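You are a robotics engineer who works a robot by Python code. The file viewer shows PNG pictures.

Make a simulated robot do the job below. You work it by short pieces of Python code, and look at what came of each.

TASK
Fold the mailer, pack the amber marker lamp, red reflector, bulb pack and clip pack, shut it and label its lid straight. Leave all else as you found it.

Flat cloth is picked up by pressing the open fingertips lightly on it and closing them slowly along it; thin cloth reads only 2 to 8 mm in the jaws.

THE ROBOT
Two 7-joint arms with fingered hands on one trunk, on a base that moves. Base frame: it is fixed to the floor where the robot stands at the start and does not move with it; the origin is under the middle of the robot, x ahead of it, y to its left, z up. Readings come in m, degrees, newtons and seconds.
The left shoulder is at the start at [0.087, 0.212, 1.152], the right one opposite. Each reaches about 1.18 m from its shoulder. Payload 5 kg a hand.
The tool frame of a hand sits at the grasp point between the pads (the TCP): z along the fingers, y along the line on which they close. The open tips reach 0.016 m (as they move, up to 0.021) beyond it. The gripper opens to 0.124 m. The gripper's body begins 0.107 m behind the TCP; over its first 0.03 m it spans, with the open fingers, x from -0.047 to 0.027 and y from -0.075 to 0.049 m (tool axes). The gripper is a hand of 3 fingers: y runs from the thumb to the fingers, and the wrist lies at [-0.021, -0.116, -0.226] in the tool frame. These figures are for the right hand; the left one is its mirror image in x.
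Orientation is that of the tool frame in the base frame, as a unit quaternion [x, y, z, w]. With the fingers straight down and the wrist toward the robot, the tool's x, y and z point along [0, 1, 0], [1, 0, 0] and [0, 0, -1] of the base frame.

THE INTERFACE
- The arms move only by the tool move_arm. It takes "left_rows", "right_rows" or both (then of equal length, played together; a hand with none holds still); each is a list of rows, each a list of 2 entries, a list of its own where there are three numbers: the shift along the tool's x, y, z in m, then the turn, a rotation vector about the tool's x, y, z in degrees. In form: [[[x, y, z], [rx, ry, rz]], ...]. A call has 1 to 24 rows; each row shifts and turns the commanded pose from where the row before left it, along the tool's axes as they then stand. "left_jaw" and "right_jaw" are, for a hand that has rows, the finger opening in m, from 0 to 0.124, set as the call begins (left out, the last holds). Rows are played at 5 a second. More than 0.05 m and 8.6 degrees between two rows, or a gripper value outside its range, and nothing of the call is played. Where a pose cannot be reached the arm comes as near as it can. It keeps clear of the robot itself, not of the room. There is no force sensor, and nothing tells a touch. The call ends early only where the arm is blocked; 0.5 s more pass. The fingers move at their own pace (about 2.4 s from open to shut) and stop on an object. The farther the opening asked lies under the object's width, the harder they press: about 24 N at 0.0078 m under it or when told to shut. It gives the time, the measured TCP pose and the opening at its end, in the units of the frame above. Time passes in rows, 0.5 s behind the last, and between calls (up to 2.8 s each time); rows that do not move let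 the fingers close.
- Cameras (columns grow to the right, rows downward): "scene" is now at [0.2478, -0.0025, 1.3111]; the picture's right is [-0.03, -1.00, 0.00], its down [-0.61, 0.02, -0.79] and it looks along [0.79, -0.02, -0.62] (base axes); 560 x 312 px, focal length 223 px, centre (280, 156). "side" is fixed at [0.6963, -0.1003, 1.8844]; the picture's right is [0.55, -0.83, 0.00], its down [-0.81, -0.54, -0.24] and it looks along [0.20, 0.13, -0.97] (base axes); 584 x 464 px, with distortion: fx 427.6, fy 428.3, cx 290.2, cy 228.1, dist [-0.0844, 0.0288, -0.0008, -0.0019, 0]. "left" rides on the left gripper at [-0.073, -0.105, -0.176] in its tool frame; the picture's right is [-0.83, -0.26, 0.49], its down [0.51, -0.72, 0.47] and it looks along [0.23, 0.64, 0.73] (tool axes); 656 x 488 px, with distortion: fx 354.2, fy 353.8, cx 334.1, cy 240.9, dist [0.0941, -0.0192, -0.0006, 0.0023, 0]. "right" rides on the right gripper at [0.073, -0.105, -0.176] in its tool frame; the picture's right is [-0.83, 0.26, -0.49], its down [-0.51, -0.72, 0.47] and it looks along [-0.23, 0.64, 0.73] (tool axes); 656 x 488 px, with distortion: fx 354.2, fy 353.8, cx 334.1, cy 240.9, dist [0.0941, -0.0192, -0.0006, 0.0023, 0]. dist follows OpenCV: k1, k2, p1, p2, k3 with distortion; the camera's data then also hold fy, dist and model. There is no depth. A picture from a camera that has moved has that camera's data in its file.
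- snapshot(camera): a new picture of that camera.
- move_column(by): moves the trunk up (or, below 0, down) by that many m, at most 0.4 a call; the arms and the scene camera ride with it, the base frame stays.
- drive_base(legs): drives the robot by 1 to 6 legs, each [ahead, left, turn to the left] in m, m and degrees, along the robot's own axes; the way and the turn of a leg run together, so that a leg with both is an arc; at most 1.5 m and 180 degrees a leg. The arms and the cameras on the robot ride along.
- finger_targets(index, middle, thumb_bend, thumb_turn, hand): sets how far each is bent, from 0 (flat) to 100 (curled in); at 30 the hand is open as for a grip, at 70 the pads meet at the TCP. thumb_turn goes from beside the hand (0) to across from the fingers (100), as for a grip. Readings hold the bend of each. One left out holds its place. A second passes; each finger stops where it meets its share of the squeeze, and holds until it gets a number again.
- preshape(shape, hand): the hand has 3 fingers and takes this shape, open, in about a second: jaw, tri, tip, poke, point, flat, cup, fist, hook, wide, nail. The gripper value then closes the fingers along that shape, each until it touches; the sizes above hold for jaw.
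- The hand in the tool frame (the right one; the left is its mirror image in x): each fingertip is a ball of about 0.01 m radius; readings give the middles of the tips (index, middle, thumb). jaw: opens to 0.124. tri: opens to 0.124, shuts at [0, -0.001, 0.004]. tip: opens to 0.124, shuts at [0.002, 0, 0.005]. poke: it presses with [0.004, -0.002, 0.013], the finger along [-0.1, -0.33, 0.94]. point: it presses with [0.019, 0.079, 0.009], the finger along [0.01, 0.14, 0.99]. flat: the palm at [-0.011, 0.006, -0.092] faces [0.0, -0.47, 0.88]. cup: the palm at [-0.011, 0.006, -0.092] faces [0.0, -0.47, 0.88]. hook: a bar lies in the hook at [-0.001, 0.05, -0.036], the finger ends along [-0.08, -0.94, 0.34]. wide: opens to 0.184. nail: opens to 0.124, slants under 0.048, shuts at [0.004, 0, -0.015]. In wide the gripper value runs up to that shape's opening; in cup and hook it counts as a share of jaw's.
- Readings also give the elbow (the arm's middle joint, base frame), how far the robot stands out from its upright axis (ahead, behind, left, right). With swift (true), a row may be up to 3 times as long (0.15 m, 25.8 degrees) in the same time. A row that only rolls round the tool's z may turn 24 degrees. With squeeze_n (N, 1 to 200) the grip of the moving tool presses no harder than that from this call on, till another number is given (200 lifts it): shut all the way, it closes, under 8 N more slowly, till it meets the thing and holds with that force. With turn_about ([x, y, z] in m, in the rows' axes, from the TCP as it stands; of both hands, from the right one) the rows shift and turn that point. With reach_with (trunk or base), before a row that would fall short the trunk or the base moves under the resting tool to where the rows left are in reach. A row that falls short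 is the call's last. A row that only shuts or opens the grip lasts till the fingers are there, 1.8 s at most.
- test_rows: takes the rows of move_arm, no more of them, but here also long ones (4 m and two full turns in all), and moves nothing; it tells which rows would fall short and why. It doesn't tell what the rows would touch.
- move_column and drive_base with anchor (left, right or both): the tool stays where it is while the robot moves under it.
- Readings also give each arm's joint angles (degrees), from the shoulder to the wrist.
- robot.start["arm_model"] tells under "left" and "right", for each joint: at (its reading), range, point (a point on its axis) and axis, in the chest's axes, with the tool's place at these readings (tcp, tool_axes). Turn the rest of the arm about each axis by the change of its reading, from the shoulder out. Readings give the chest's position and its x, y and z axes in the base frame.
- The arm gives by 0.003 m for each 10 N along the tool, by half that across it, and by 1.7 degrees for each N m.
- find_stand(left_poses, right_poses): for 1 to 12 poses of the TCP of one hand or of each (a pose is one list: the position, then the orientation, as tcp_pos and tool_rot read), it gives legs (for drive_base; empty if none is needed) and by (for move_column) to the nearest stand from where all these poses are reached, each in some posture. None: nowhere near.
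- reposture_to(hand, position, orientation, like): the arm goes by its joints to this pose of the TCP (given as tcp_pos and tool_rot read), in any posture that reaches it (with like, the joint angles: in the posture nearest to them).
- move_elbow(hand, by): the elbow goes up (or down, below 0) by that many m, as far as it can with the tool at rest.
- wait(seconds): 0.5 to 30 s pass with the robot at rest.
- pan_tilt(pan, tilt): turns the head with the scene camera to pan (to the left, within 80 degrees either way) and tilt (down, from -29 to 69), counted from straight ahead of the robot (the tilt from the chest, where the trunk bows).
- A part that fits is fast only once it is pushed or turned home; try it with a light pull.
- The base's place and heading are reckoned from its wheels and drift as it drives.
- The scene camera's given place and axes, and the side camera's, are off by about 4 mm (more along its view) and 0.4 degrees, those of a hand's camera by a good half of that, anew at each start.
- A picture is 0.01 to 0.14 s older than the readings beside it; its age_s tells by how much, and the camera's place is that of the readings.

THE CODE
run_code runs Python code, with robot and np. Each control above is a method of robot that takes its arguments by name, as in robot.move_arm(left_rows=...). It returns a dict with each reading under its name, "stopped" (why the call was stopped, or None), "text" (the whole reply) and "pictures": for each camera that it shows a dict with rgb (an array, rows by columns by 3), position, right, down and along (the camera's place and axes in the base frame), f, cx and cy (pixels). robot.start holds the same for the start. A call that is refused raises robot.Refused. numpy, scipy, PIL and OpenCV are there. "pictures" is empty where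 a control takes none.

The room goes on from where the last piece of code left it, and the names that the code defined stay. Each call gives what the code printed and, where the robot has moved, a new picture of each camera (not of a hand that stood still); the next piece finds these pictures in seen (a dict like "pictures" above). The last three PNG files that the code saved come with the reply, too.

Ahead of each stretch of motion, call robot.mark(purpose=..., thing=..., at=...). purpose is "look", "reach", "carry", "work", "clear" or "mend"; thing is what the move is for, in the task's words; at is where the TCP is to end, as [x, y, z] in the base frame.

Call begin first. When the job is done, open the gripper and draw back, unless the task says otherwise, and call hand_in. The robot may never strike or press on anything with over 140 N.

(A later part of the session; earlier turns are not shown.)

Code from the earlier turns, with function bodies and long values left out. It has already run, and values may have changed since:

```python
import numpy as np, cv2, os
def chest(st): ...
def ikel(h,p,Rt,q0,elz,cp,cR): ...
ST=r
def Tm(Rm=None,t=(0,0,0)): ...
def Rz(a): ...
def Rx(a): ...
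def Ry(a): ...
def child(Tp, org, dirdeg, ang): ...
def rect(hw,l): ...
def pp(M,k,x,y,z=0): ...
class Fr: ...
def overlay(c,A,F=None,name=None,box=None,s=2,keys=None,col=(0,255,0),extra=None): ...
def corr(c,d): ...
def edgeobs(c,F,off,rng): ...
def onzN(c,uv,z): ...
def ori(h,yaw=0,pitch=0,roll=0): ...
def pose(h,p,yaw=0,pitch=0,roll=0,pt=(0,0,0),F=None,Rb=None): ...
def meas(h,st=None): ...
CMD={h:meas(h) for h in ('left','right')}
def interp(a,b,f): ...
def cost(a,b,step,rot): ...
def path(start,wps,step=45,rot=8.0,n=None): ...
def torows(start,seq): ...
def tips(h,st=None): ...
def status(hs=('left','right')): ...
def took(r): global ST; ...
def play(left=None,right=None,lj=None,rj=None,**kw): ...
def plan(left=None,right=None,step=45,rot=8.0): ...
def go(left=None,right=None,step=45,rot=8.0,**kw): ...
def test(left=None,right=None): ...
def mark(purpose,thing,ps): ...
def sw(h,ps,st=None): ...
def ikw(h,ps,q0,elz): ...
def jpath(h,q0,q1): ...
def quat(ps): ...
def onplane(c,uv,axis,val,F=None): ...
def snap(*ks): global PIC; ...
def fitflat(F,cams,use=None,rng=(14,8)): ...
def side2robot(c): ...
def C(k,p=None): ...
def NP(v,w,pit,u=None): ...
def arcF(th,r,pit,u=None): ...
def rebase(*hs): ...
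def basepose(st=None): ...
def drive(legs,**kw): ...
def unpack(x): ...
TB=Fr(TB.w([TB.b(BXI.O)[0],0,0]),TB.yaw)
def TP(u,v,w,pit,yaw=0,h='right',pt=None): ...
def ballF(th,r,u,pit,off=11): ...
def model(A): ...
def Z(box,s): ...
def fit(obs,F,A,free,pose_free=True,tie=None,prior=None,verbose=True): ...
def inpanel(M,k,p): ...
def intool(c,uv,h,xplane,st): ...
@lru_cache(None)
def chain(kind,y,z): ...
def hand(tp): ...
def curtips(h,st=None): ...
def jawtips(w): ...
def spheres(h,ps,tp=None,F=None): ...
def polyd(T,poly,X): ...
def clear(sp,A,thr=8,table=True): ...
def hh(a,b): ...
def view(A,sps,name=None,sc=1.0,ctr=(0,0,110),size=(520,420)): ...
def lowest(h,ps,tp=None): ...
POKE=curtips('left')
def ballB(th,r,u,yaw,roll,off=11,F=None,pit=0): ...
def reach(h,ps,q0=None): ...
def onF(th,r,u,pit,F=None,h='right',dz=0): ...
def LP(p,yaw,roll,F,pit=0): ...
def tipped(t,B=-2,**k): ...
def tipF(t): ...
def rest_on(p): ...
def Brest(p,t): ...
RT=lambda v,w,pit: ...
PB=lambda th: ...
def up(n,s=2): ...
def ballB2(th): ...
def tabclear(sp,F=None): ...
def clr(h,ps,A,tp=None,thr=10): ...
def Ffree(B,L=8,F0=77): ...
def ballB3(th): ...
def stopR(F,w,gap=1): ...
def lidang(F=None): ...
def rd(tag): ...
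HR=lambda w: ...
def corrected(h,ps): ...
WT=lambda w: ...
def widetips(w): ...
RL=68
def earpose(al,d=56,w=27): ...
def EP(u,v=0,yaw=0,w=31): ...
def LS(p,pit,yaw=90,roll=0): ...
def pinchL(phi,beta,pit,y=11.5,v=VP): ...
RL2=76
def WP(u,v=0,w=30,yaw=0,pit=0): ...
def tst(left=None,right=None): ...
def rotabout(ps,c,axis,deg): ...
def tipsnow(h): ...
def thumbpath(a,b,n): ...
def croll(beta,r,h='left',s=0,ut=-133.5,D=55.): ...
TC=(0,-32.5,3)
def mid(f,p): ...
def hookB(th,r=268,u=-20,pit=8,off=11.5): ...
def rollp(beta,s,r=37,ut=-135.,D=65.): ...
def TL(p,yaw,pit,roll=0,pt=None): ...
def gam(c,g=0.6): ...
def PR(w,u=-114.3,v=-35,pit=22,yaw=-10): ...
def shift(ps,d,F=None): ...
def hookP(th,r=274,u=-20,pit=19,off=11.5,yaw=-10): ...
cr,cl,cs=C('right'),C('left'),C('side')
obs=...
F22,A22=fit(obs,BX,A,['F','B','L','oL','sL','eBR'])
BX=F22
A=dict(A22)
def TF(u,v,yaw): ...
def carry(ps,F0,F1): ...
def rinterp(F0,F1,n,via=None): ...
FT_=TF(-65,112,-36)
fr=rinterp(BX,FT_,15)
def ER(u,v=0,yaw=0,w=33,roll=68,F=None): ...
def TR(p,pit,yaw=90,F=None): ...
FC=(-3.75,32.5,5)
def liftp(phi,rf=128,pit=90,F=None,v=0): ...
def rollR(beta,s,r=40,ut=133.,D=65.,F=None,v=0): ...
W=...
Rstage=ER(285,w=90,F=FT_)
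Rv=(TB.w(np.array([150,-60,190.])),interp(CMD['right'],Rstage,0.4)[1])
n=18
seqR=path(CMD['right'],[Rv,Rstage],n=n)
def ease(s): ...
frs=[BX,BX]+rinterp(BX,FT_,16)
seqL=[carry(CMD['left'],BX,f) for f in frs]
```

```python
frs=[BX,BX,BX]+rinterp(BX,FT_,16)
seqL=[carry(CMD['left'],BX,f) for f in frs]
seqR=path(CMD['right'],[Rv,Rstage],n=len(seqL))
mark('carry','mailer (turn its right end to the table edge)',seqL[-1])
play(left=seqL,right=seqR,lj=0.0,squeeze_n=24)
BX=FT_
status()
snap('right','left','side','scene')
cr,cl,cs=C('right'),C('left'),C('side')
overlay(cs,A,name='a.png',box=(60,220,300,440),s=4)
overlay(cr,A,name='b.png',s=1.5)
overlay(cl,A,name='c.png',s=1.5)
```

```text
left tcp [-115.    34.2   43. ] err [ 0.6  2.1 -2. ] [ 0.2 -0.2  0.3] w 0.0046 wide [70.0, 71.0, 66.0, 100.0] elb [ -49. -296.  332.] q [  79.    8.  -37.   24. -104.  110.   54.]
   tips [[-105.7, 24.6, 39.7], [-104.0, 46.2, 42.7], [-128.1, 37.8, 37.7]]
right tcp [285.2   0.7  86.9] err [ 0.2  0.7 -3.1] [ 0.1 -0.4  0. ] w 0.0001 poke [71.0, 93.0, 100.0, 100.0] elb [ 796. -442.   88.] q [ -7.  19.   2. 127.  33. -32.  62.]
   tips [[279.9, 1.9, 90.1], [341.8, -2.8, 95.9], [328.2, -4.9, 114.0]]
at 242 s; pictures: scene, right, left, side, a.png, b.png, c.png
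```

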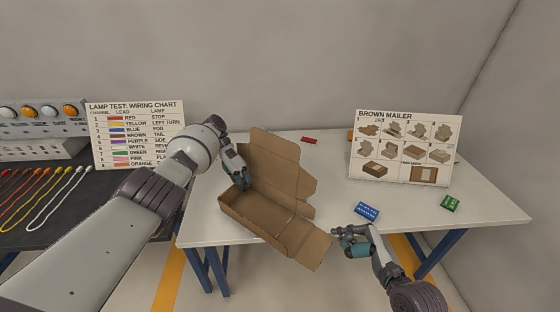

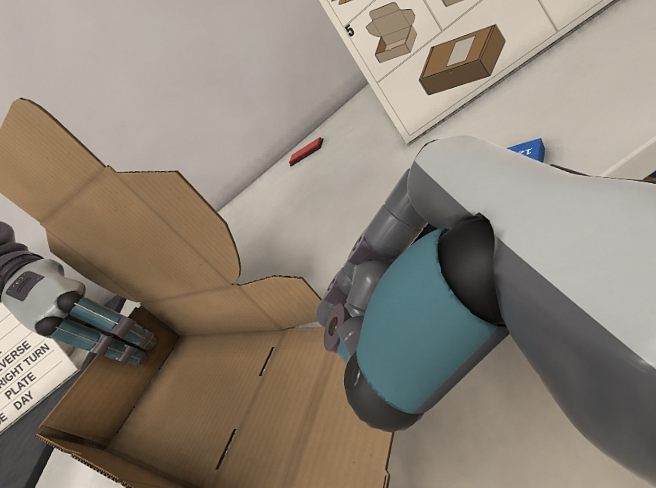

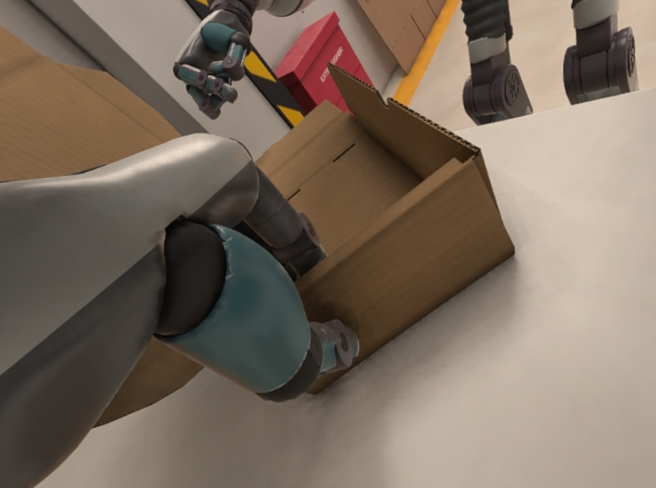

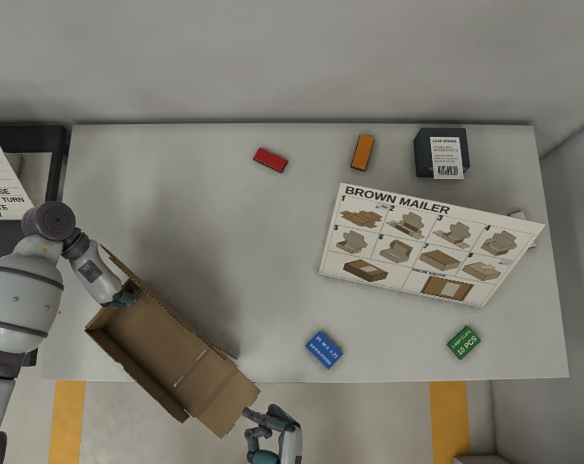

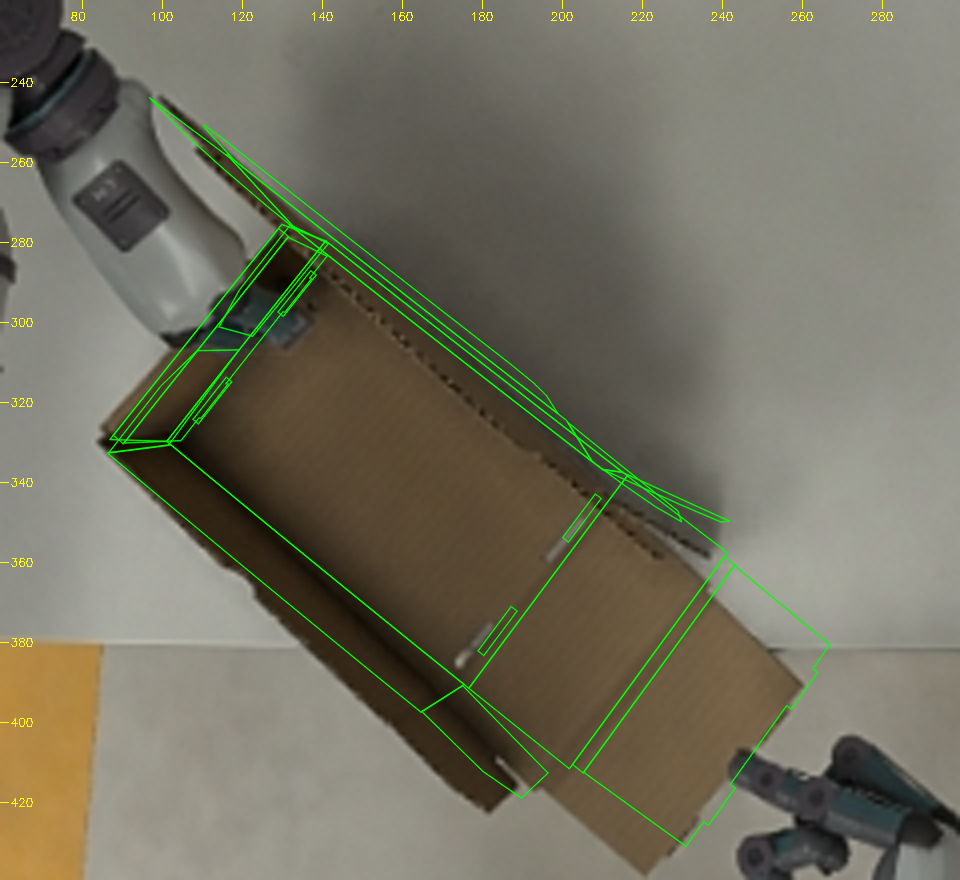

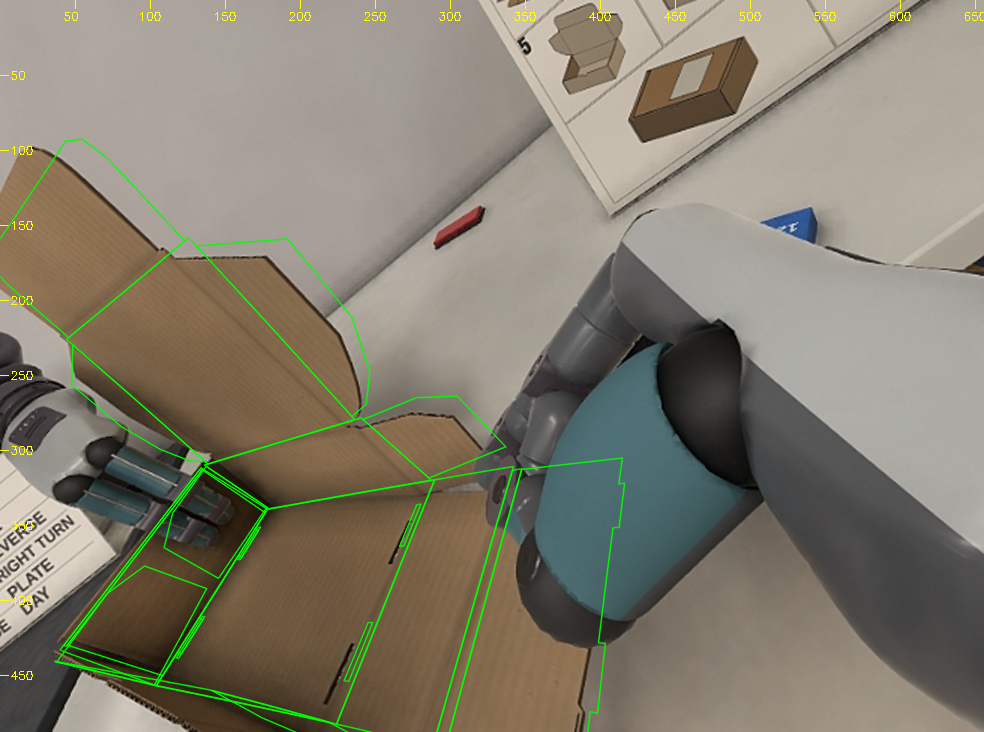

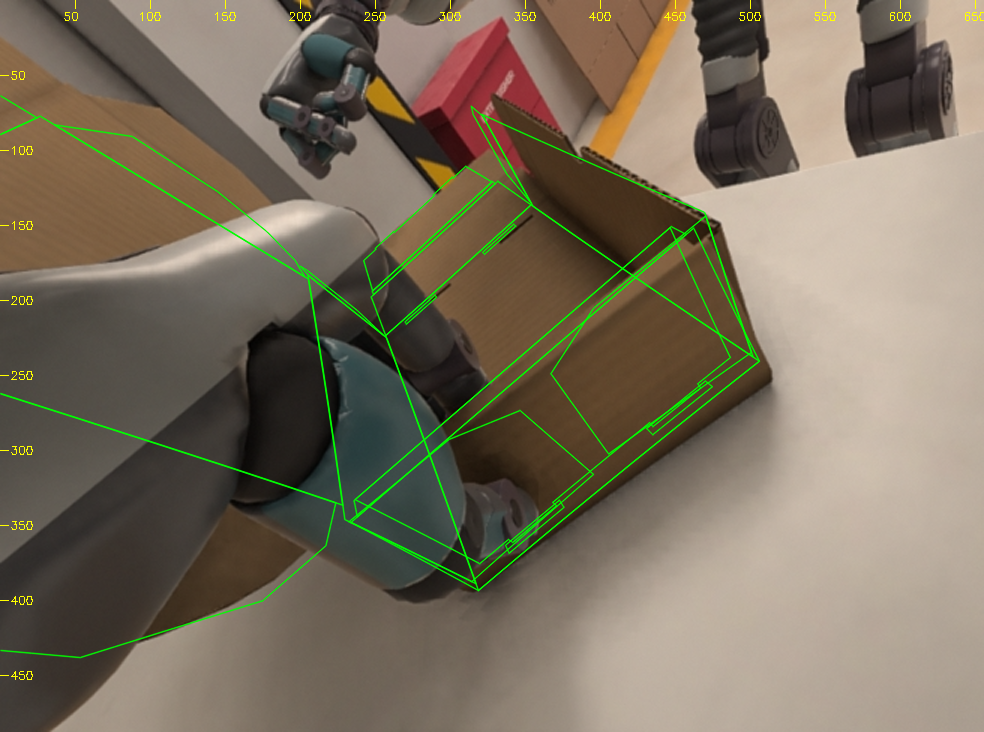

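```python
obs=[(cs,(260,391),'iR',(-70.5,73.7)),(cs,(221,438.5),'iR',(70.5,73.7)),(cs,(200.5,354),'base',(114.2,41)),(cs,(178,381),'base',(114.2,-41)),(cs,(182,422.5),'eFR',(59,72)),(cs,(84,330),'F',(117.5,76)),
(cr,(266,361.5),'base',(114.2,41)),(cr,(226,449.5),'base',(114.2,-41)),(cr,(178,171.5),'dR',(-119,66.7)),(cr,(303,278),'eBR',(-59,72)),(cr,(109,166),'L',(110.3,148.8)),(cr,(38,434),'F',(117.5,76)),
(cl,(514,253),'oL',(-77,0)),(cl,(480,149),'F',(117.5,76)),(cl,(330,63),'eFR',(59,72)),(cl,(344,153),'base',(114.2,-41))]
F23,A23=fit(obs,BX,A,['F','B','L','eFR','eBR'])
BX=F23; A=dict(A23); status(); print(TB.b(BX.O),BX.yaw-TB.yaw)
M=model(A); print([pp(M,k,x,y).round(1) for k,x,y in (('eFR',59,72),('eFR',3.5,72),('eBR',-59,72),('eBR',-3.5,72))])
print(TB.b(BX.w(np.array([[115,0,0],[115,40,0],[121,-77,0]]))).round(0))
def earangle(sp,k,A,th0=-15):
    # largest ear angle that the hand pushes the ear to (scan from 178 down until it touches)
    X,r,n=sp
    for th in np.arange(178,th0,-2.):
        A2=dict(A); A2[k]=th; T,poly=model(A2)[k]
        if (polyd(T,poly,X)-r-1.2).min()<0: return th+2
    return None
def rep(ps,w):
    sp=spheres('right',ps,widetips(w)); A2=dict(A); A2.update(eFR=179,eBR=179)
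    return earangle(sp,'eFR',A),earangle(sp,'eBR',A),[c for c in clear(sp,A2,6,table=False) if c[1] not in('eFR','eBR')]
for w in (0.05,0.064,0.076):
    for u in (90,80,70):
        print(w,u,rep(ER(u,w=33),w))
```

```text
dpose [-3.7 -6.  -4.4] {'F': 84.0, 'B': 81.6, 'L': 3.9, 'eFR': -4.5, 'eBR': -9.8} res [0.5 0.6 0.4 0.7 1.2 0.8 0.6 0.6 0.4 0.3 1.5 2.5 1.2 0.6 1.4 0.5]
left tcp [-114.1   31.5   43. ] err [ 0.4  2.2 -2. ] [ 0.2 -0.2  0.3] w 0.0046 wide [70.0, 71.0, 66.0, 100.0] elb [ -23. -292.  332.] q [  79.    8.  -37.   24. -104.  110.   54.]
   tips [[-104.1, 22.7, 39.7], [-104.0, 44.4, 42.7], [-127.4, 34.2, 37.7]]
right tcp [287.5  28.8  86.9] err [ 0.2  0.7 -3.1] [ 0.1 -0.4  0. ] w 0.0001 poke [71.0, 93.0, 100.0, 100.0] elb [ 831. -373.   88.] q [ -7.  19.   2. 127.  33. -32.  62.]
   tips [[282.1, 29.7, 90.1], [344.1, 29.6, 95.9], [330.8, 26.6, 114.0]]
[-71.4979 109.273    0.    ] -40.389633918735385
[array([189.3, -88.9,  57.1]), array([189.3, -83. ,   1.9]), array([188.4,  97.8,  55.6]), array([188.4,  89.7,   0.7])]
[[ 16.  35.   0.]
 [ 42.  65.   0.]
 [-29. -28.   0.]]
0.05 90 (np.float64(140.0), np.float64(140.0), [])
0.05 80 (np.float64(150.0), np.float64(146.0), [])
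0.05 70 (np.float64(156.0), np.float64(152.0), [])
0.064 90 (np.float64(146.0), np.float64(144.0), [])
0.064 80 (np.float64(156.0), np.float64(150.0), [])
0.064 70 (np.float64(162.0), np.float64(156.0), [])
0.076 90 (np.float64(152.0), np.float64(150.0), [])
0.076 80 (np.float64(162.0), np.float64(156.0), [])
0.076 70 (np.float64(168.0), np.float64(162.0), [])
at 242 s; pictures: none, as the robot has not moved
```

```python
def HL(w,u=-42,v=-6,yaw=55): return pose('left',(u,v,w),yaw,2,0)
tpL=widetips(0.045)
print(clr('left',HL(15),A,tpL,15))
Ls=spheres('left',HL(15),tpL)
print('ear',hh(Ls,spheres('right',ER(66),widetips(0.078))))
for b in (0,30,60,90,105,120):
    ps,i=rollR(b,b/2); A2=dict(A); A2.update(oR=90,sR=b/2,iR=b/2,eFR=90,eBR=90)
    print(b,i,hh(Ls,spheres('right',ps,widetips(0.045))),[c for c in clear(Ls,A2,25,table=False) if c[1][-1]=='R'],clr('right',ps,A2,widetips(0.045),8))
print(hh(Ls,spheres('right',TR((133,0,42),10),widetips(0.045))),hh(Ls,spheres('right',TR((133,0,42),-10),widetips(0.01))))
W=[shift(CMD['left'],(2,-6,62)),HL(100,u=-70,v=5,yaw=80),HL(45),HL(22)]
seqL=[CMD['left']]*3+path(CMD['left'],W,step=35)
for s in seqL[3:]: print(BX.b(s[0]).round(0),clr('left',s,A,tpL,8))
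print(tst(left=seqL))
```

```text
([(0, 'base', 'th3'), (2, 'base', 'idx3'), (2, 'base', 'mid3'), (12, 'iL', 'th1'), (13, 'sL', 'th1')], (2, 'th3'))
ear (44, 'idx1', 'idx3')
0 (np.float64(58.5), np.float64(91.4), array([132.5, 123.5])) (105, 'idx1', 'th3') [] ([(0, 'oR', 'th3'), (1, 'iR', 'idx3'), (1, 'iR', 'mid3'), (7, 'eFR', 'th3')], (29, 'th1'))
30 (np.float64(63.3), np.float64(70.0), array([108.9, 123.6])) (95, 'idx1', 'mid3') [] ([(0, 'oR', 'th3'), (1, 'iR', 'idx3'), (1, 'iR', 'mid3'), (6, 'sR', 'th3'), (8, 'eFR', 'th3')], (44, 'th2'))
60 (np.float64(65.4), np.float64(48.1), array([ 88.1, 112.4])) (72, 'idx1', 'mid3') [] ([(1, 'iR', 'idx3'), (1, 'iR', 'mid3'), (1, 'oR', 'th3'), (5, 'sR', 'th3'), (8, 'eFR', 'th3')], (56, 'th2'))
90 (np.float64(62.6), np.float64(29.3), array([75.3, 92.7])) (55, 'idx1', 'mid3') [] ([(1, 'iR', 'idx3'), (1, 'iR', 'mid3'), (1, 'oR', 'th3'), (7, 'sR', 'th3')], (54, 'th3'))
105 (np.float64(56.0), np.float64(24.5), array([73. , 81.1])) (49, 'idx1', 'mid3') [(23, 'iR', 'idx1'), (24, 'iR', 'idx2')] ([(1, 'iR', 'idx3'), (1, 'iR', 'mid3'), (1, 'oR', 'th3'), (8, 'eFR', 'th3')], (47, 'th3'))
120 (np.float64(42.9), np.float64(25.9), array([73.7, 69.5])) (47, 'idx1', 'mid3') [] ([(1, 'iR', 'idx3'), (1, 'iR', 'mid3'), (1, 'oR', 'th3'), (7, 'eFR', 'th3'), (8, 'eBR', 'th3')], (34, 'th3'))
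(33, 'idx1', 'mid2') (25, 'idx1', 'mid1')
[-113.   26.   76.] ([], (59, 'th3'))
[-112.   23.  107.] ([], (89, 'th3'))
[-97.  17. 104.] ([], (88, 'th3'))
[-82.  10. 102.] ([], (87, 'th3'))
[-68.   4.  97.] ([], (84, 'th3'))
[-60.   1.  81.] ([(6, 'iL', 'th3'), (6, 'sL', 'th3'), (8, 'iL', 'th2'), (8, 'sL', 'th2')], (68, 'th3'))
[-52.  -2.  65.] ([(4, 'iL', 'th2'), (4, 'sL', 'th2'), (6, 'iL', 'th3'), (6, 'sL', 'th3')], (52, 'th3'))
[-44.  -5.  49.] ([], (36, 'th3'))
[-42.  -6.  22.] ([(7, 'base', 'th3')], (9, 'th3'))
every row is in reach
at 242 s; pictures: scene, side
```

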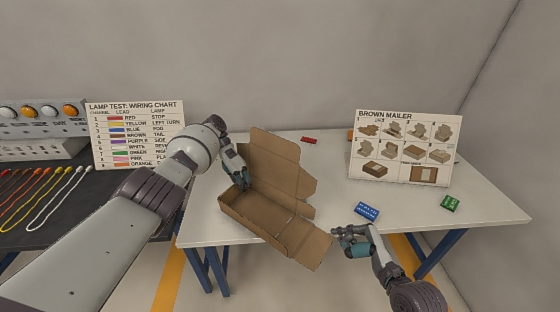

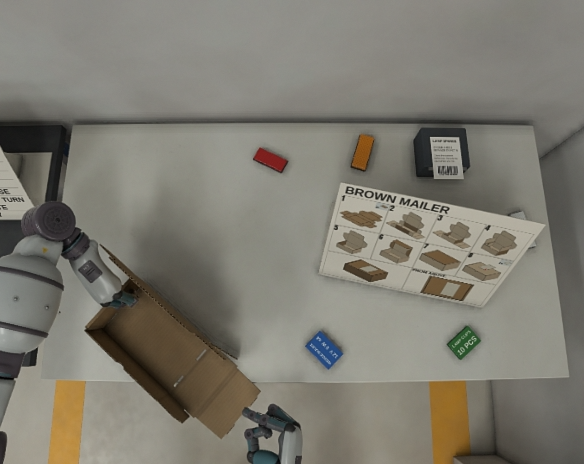

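```python
UH=-38
W=[shift(CMD['left'],(2,-6,62)),HL(104,u=-62,v=3,yaw=78),HL(85,u=UH,yaw=62),HL(20,u=UH)]
seqL=[CMD['left']]*2+path(CMD['left'],W,step=35); seqL+=[HL(13,u=UH),HL(8,u=UH)]
print([clr('left',s,A,tpL,8)[0] for s in seqL[3:]])
mark('reach','mailer right ears',ER(200,v=4))
r=took(robot.preshape(shape='wide',hand='right')); print(ST['right_width'],ST['right_fingertips'])
seqR=path(CMD['right'],[ER(200,v=4,w=36)],n=len(seqL))
print(tst(left=seqL,right=seqR))
play(left=seqL,right=seqR,lj=0.045,rj=0.184)
status()
snap('right','left','side','scene')
cr,cl,cs=C('right'),C('left'),C('side')
overlay(cs,A,name='a.png',box=(60,220,300,460),s=4)
overlay(cr,A,name='b.png',s=1.5)
overlay(cl,A,name='c.png',s=1.5)
```

```text
[[], [], [], [], [], [], [], [(5, 'base', 'th3'), (7, 'base', 'idx3'), (7, 'base', 'mid3')], [(-2, 'base', 'th3'), (0, 'base', 'idx3'), (0, 'base', 'mid3')], [(-7, 'base', 'th3'), (-5, 'base', 'idx3'), (-5, 'base', 'mid3')]]
0.1753 [[0.0075, 0.0999, -0.0182], [-0.0163, 0.0966, -0.0153], [-0.0002, -0.099, -0.0147]]
every row is in reach
left tcp [-37.6  -2.9  16.4] err [0.4 3.1 8.4] [-0.4  0.8  0.4] w 0.0467 wide [56.0, 56.0, 55.0, 100.0] elb [ -73. -492.  220.] q [ 58.  29. -45.  78. -99.  77. 117.]
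   tips [[-7.0, 8.4, 11.7], [-20.4, 27.3, 12.4], [-64.2, -22.1, 12.5]]
right tcp [200.5   4.6  31.2] err [ 0.5  0.6 -4.8] [ 0.  -0.2  0.5] w 0.1835 wide [15.0, 16.0, 0.0, 100.0] elb [ 739. -406.   56.] q [ -3.   9.  -7. 119.  14. -28.  68.]
   tips [[214.5, 106.0, 46.6], [222.2, 107.1, 23.0], [220.4, -98.0, 37.9]]
at 247 s; pictures: scene, right, left, side, a.png, b.png, c.png
```

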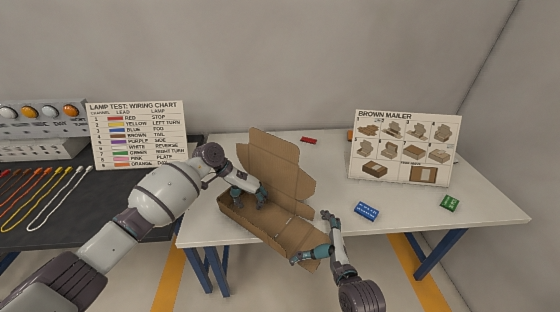

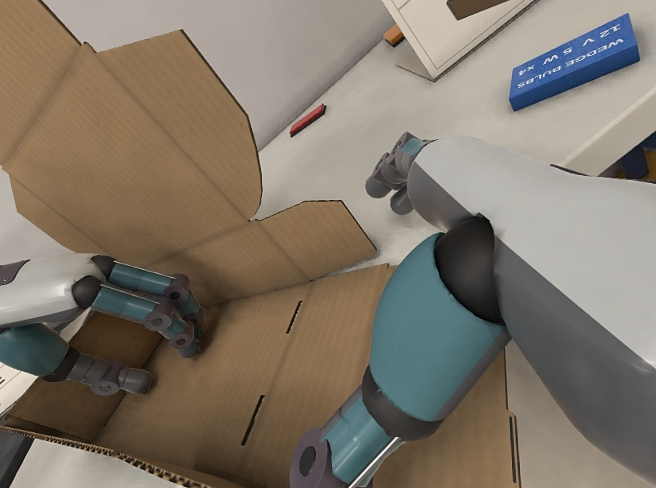

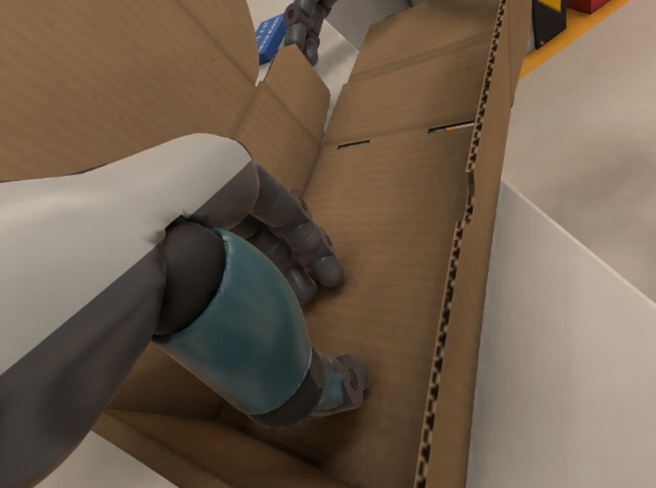

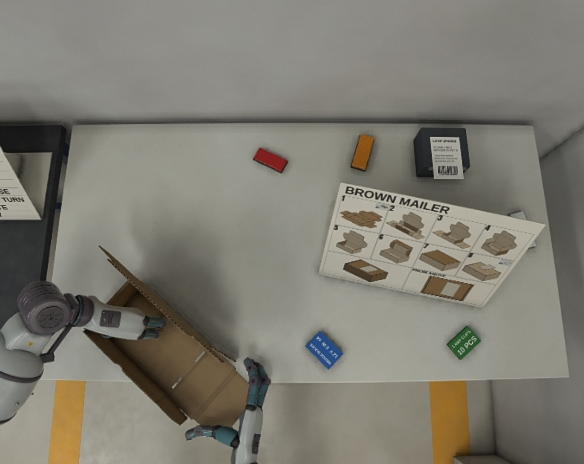

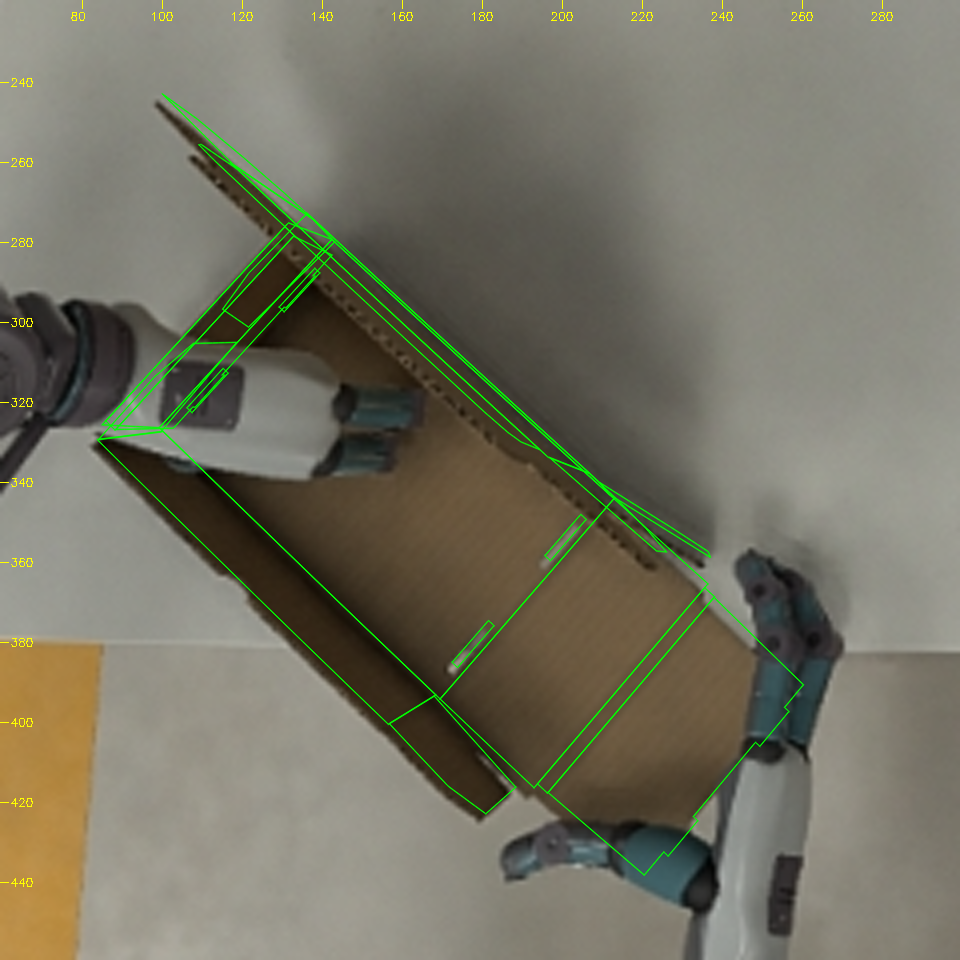

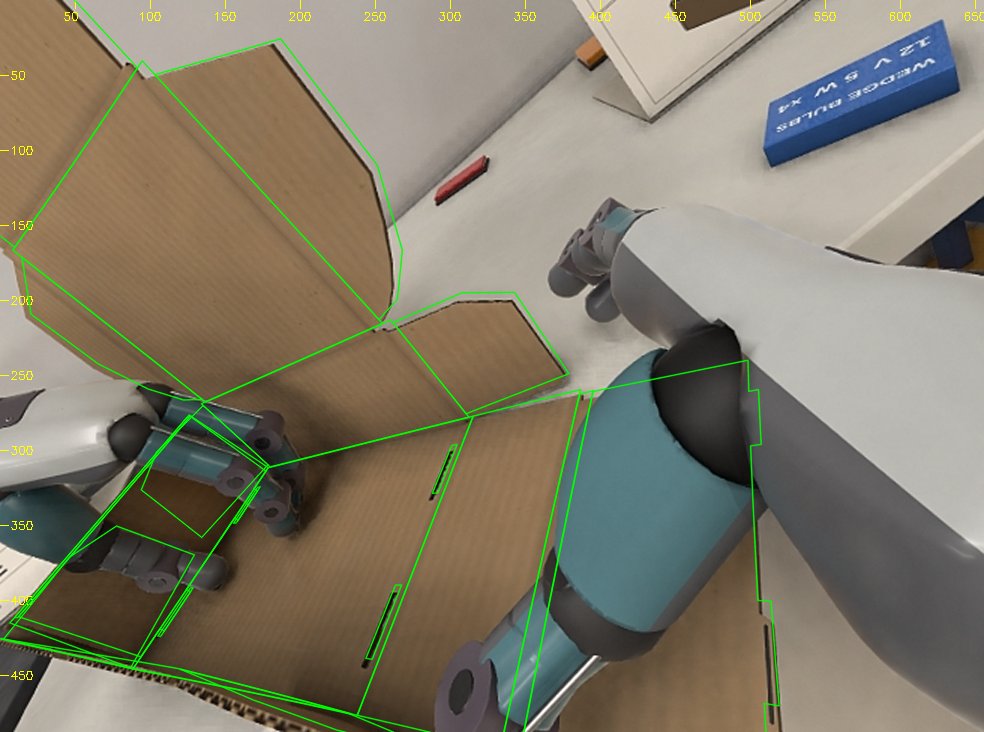

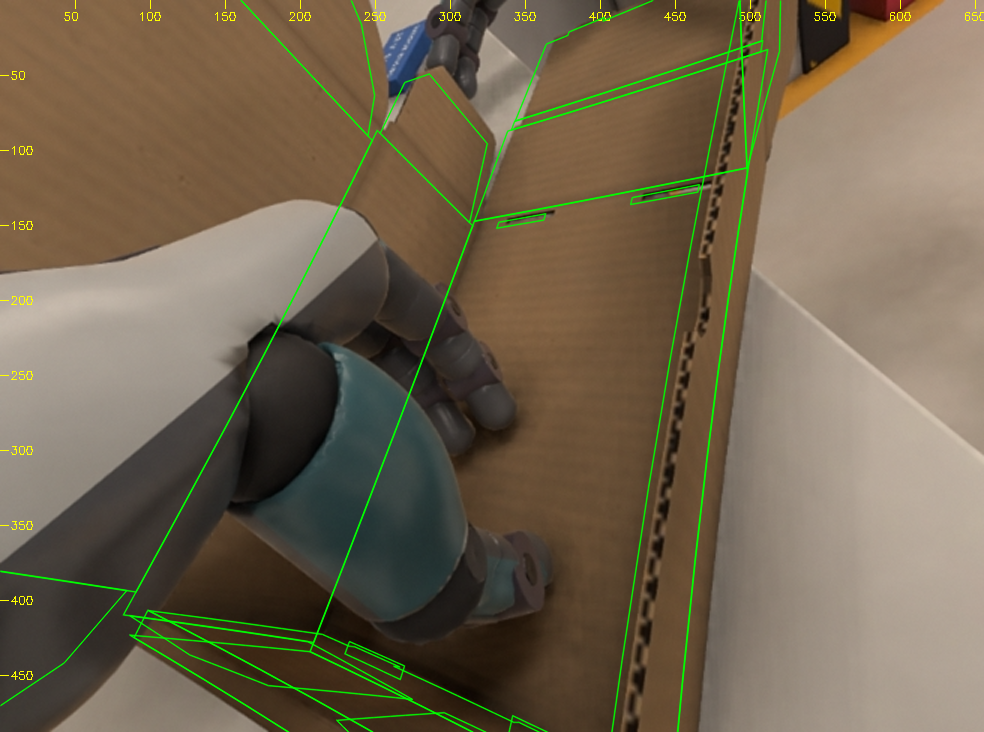

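```python
obs=[(cs,(200,355.5),'base',(114.2,41)),(cs,(177,382),'base',(114.2,-41)),(cs,(179.5,424.5),'eFR',(59,72)),(cs,(83,331),'F',(117.5,76)),(cs,(235.5,361),'eBR',(-59,72)),
(cr,(294.5,317),'base',(114.2,41)),(cr,(252.5,420),'base',(114.2,-41)),(cr,(182,30),'dR',(-119,66.7)),(cr,(342,200.5),'eBR',(-59,72)),(cr,(377,251),'eBR',(-3.5,72)),(cr,(85,43),'L',(110.3,148.8)),(cr,(2,427),'F',(117.5,76)),
(cl,(353.5,144.5),'base',(114.2,41)),(cl,(295,44),'eBR',(-59,72))]
F24,A24=fit(obs,BX,A,['F','B','L','eFR','eBR'])
BX=F24; A=dict(A24); status(('right',))
M=model(A); print([pp(M,k,x,y).round(1) for k,x,y in (('eFR',59,72),('eFR',3.5,72),('eBR',-59,72),('eBR',-3.5,72))])
tpR=np.array(ST['right_fingertips'])*1000
for v in (0,2,4,6):
    print(v,[clear(spheres('right',ER(u,v=v,w=32),tpR),A,8,table=False) for u in (170,158)])
```

```text
dpose [ 1.3 -4.6 -0.3] {'F': 86.0, 'B': 82.5, 'L': 3.8, 'eFR': -5.4, 'eBR': -8.4} res [0.4 0.6 0.3 1.1 0.9 0.4 0.5 1.6 0.5 1.7 0.3 2.1 0.9 1.2]
right tcp [199.2  10.1  31.2] err [ 0.5  0.6 -4.8] [ 0.  -0.2  0.5] w 0.1835 wide [15.0, 16.0, 0.0, 100.0] elb [ 740. -397.   56.] q [ -3.   9.  -7. 119.  14. -28.  68.]
   tips [[212.7, 111.6, 46.6], [220.4, 112.7, 23.0], [219.6, -92.4, 37.9]]
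[array([189.2, -87.9,  57.4]), array([189.2, -83.9,   2. ]), array([188.7,  95.1,  56.1]), array([188.7,  87.8,   1.1])]
0 [[(-4, 'eBR', 'idx3'), (1, 'eBR', 'mid3'), (5, 'eBR', 'idx2'), (5, 'eFR', 'th3')], [(-6, 'eBR', 'idx2'), (-5, 'eBR', 'idx3'), (-1, 'eBR', 'mid3'), (1, 'eFR', 'th2'), (2, 'eBR', 'mid2'), (2, 'eFR', 'th3')]]
2 [[(-2, 'eBR', 'idx3'), (3, 'eBR', 'mid3'), (3, 'eFR', 'th3'), (6, 'eBR', 'idx2')], [(-4, 'eBR', 'idx2'), (-3, 'eBR', 'idx3'), (0, 'eFR', 'th2'), (0, 'eFR', 'th3'), (1, 'eBR', 'mid3'), (3, 'eBR', 'mid2')]]
4 [[(0, 'eBR', 'idx3'), (1, 'eFR', 'th3'), (5, 'eBR', 'mid3'), (7, 'eBR', 'idx2')], [(-2, 'eBR', 'idx2'), (-2, 'eBR', 'idx3'), (-2, 'eFR', 'th3'), (-1, 'eFR', 'th2'), (2, 'eBR', 'mid3'), (4, 'eBR', 'mid2')]]
6 [[(-1, 'eFR', 'th3'), (2, 'eBR', 'idx3'), (7, 'eBR', 'mid3'), (8, 'eBR', 'idx2')], [(-4, 'eFR', 'th3'), (-2, 'eFR', 'th2'), (0, 'eBR', 'idx2'), (0, 'eBR', 'idx3'), (4, 'eBR', 'mid3'), (6, 'eBR', 'mid2')]]
at 247 s; pictures: none, as the robot has not moved
```

```python
mark('work','mailer right ears',ER(66))
play(right=path(CMD['right'],[ER(185,v=4,w=37),ER(160,v=4,w=37)],step=16))
status(('right',))
play(right=[CMD['right']],rj=0.076,squeeze_n=24)
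status()
snap('right','left','side')
cr,cl,cs=C('right'),C('left'),C('side')
overlay(cs,A,name='a.png',box=(120,300,300,460),s=5,keys=['base','F','B'])
```

```text
right tcp [163.7   4.2  33.9] err [ 3.7  0.2 -3.1] [-0.  -0.1  1.1] w 0.1835 wide [15.0, 16.0, 0.0, 100.0] elb [ 707. -404.   50.] q [ -0.   5.  -9. 117.  11. -29.  67.]
   tips [[176.8, 105.8, 49.2], [184.4, 106.9, 25.7], [184.4, -99.3, 40.6]]
left tcp [-40.9   1.3  17.2] err [-1.7  2.9  9.2] [-0.3  1.1  0.4] w 0.0468 wide [56.0, 56.0, 55.0, 100.0] elb [ -72. -488.  219.] q [  58.   29.  -45.   78. -100.   77.  117.]
   tips [[-10.5, 12.9, 12.4], [-23.9, 31.6, 13.1], [-71.0, -18.0, 12.7]]
right tcp [161.3   3.6  34.4] err [ 1.3 -0.4 -2.6] [-0.2 -0.1  1.1] w 0.1627 wide [20.0, 26.0, 0.0, 100.0] elb [ 704. -406.   50.] q [ -0.   5.  -9. 117.  11. -29.  67.]
   tips [[166.4, 96.7, 46.4], [165.1, 84.9, 19.4], [179.1, -97.0, 39.4]]
at 249 s; pictures: scene, right, side, a.png
```

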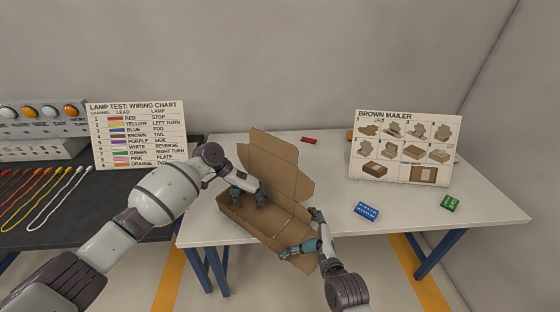

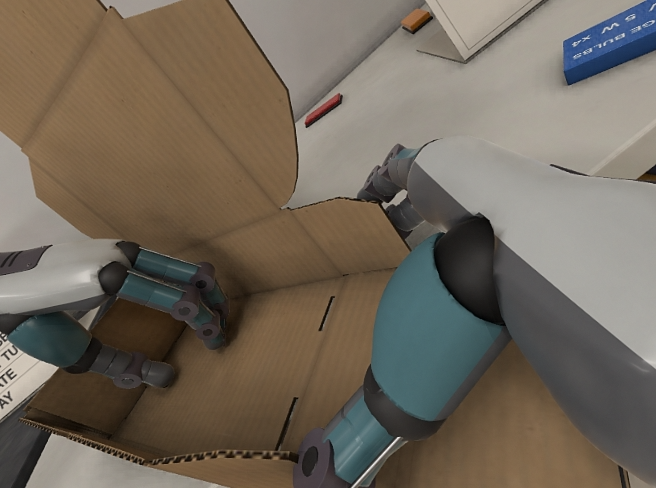

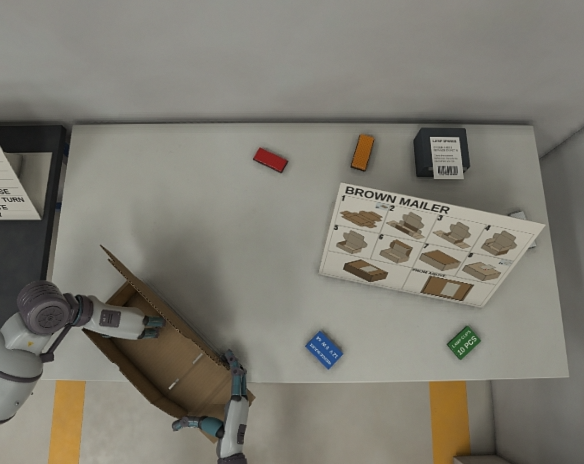

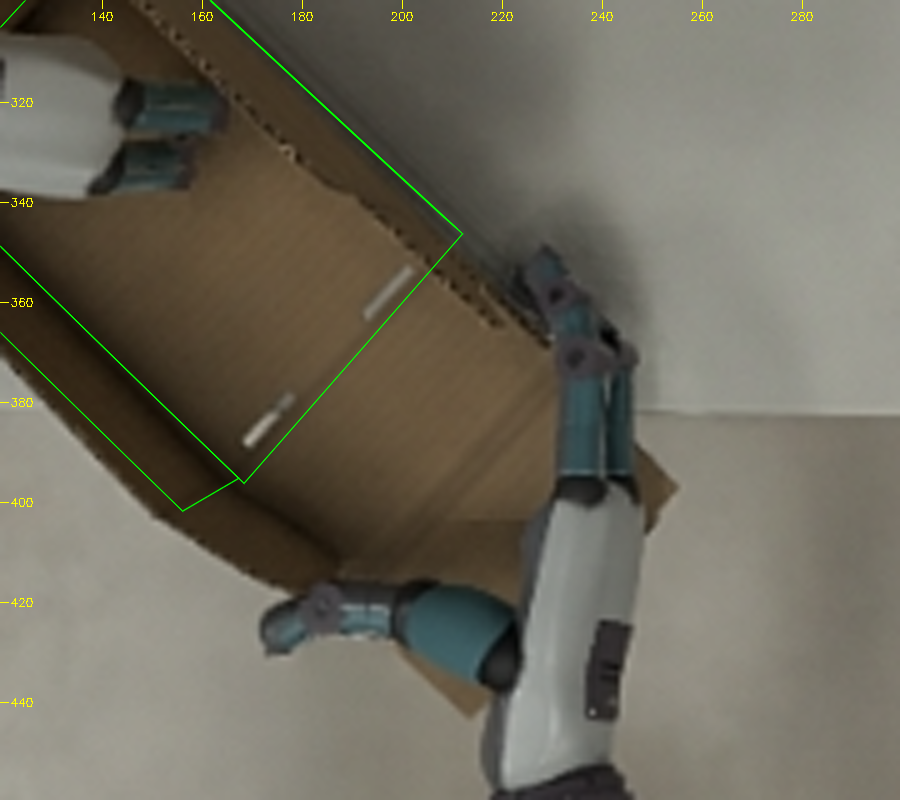

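```python
mark('mend','mailer right ears',ER(170))
play(right=path(CMD['right'],[ER(171,v=5,w=37)],n=2)+[ER(171,v=5,w=37)]*4)
status()
snap('right','left','side')
cr,cl,cs=C('right'),C('left'),C('side')
overlay(cs,A,name='a.png',box=(120,300,300,460),s=5,keys=['base','F','B'])
```

```text
left tcp [-42.6   0.9  16.4] err [-3.3  2.5  8.4] [-0.3  1.1  0.2] w 0.0453 wide [56.0, 56.0, 56.0, 100.0] elb [ -72. -488.  219.] q [  58.   29.  -45.   78. -100.   77.  116.]
   tips [[-12.1, 12.4, 11.6], [-25.5, 31.2, 12.3], [-70.3, -18.8, 11.9]]
right tcp [172.    5.5  33.1] err [ 1.   0.5 -3.9] [ 0.2 -0.   0.2] w 0.0548 wide [52.0, 60.0, 48.0, 100.0] elb [ 710. -411.   52.] q [ -1.   5.  -8. 118.  11. -28.  67.]
   tips [[163.3, 42.6, 38.0], [173.1, 31.4, 17.4], [168.2, -39.6, 30.7]]
at 251 s; pictures: scene, right, side, a.png
```

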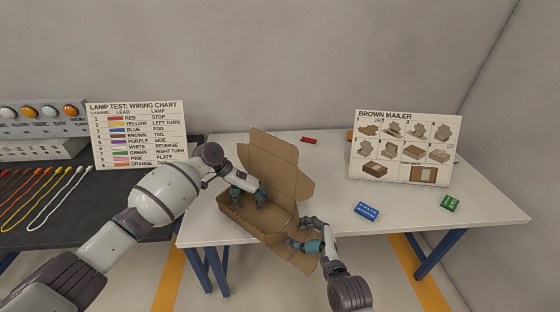

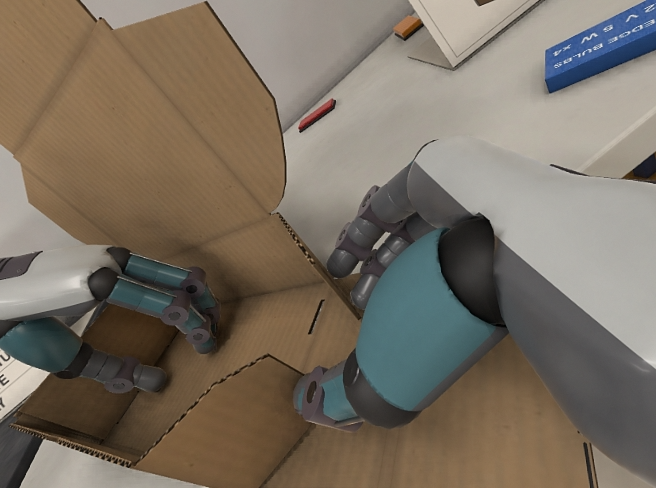

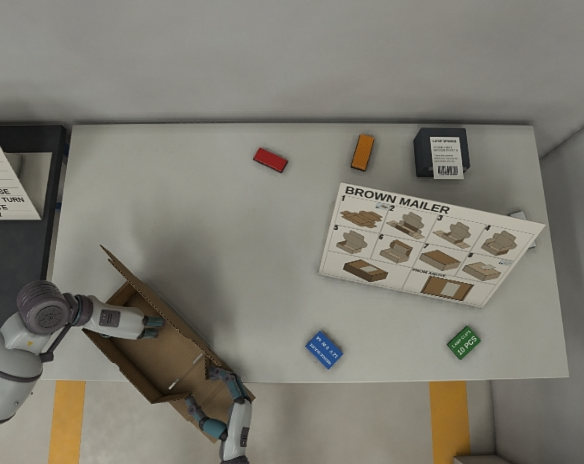

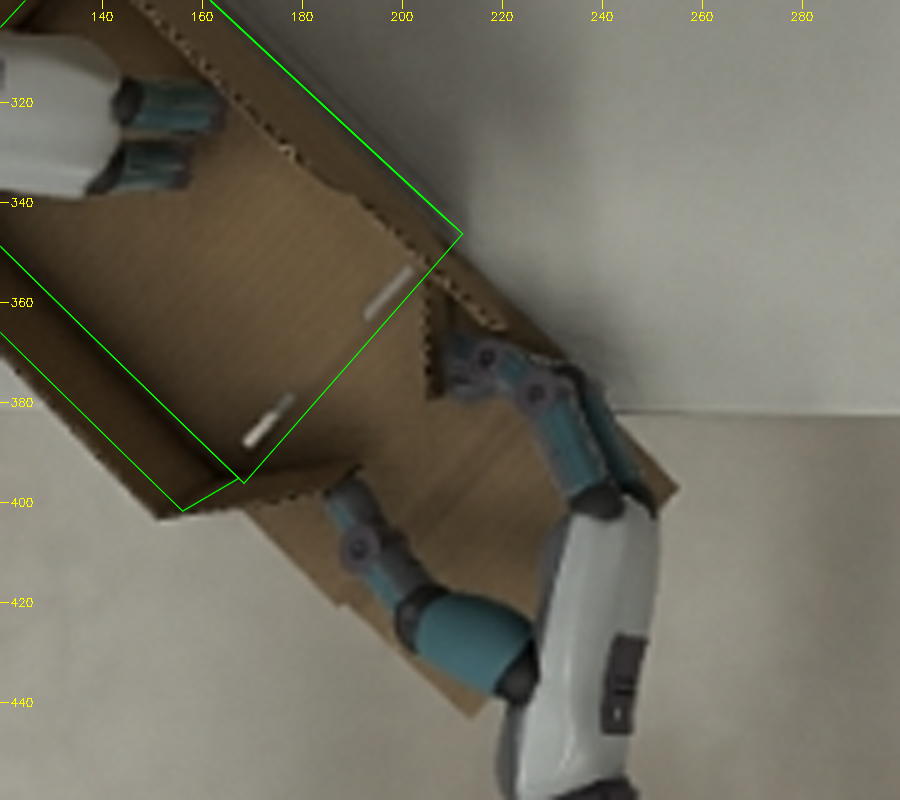

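```python
obs=[(cs,(197.3,358),'base',(114.2,41)),(cs,(173.3,383.3),'base',(114.2,-41)),(cs,(151,403.3),'F',(-117.5,76)),(cs,(84,331),'F',(117.5,76)),
(cr,(316,317),'base',(114.2,41)),(cr,(207,2),'dR',(-119,66.7)),(cr,(100,17),'L',(110.3,148.8)),(cr,(13,425),'F',(117.5,76)),(cr,(134,465),'F',(-117.5,76)),(cr,(276,213),'B',(117.5,76.5)),(cr,(304,374),'eFR',(59,72))]
A.update(eFR=55,eBR=55)
F25,A25=fit(obs,BX,A,['F','B','L','eFR'])
BX=F25; A=dict(A25); status(('right',))
seq=path(CMD['right'],[ER(140,v=2,w=36.5),ER(88,v=0,w=36.5)],step=13)
print(tst(right=seq))
mark('work','mailer right ears',ER(68))
play(right=seq,rj=0.078)
status()
snap('right','left','side')
cr,cl,cs=C('right'),C('left'),C('side')
overlay(cs,A,name='a.png',box=(120,300,300,460),s=5,keys=['base','F','B'])
```

```text
dpose [ 0.  -4.3 -1.8] {'F': 86.8, 'B': 84.9, 'L': 0.2, 'eFR': 39.6} res [ 0.9  1.3  1.9  2.2  1.4  1.4  1.3  1.4  1.1  1.5 12.6]
right tcp [171.6  15.2  33.1] err [ 1.   0.6 -3.9] [ 0.2 -0.   0.2] w 0.0548 wide [52.0, 60.0, 48.0, 100.0] elb [ 722. -384.   52.] q [ -1.   5.  -8. 118.  11. -28.  67.]
   tips [[161.7, 52.0, 38.0], [171.9, 41.1, 17.4], [169.2, -30.0, 30.7]]
every row is in reach
left tcp [-43.1   3.6  16.4] err [-3.8  2.1  8.4] [-0.4  1.2  0.2] w 0.0448 wide [56.0, 56.0, 56.0, 100.0] elb [ -57. -486.  219.] q [  58.   29.  -45.   78. -100.   77.  116.]
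   tips [[-13.0, 16.0, 11.5], [-27.0, 34.4, 12.2], [-69.5, -16.5, 12.6]]
right tcp [89.8 -0.4 30.7] err [ 1.8 -0.4 -5.8] [-0.1 -0.4  0.3] w 0.0773 wide [45.0, 45.0, 45.0, 99.0] elb [ 706. -294.   44.] q [  8.  12. -24. 112. -20. -33. 105.]
   tips [[80.7, 49.1, 37.2], [90.9, 47.1, 13.5], [85.6, -49.3, 30.4]]
at 254 s; pictures: scene, right, side, a.png
```

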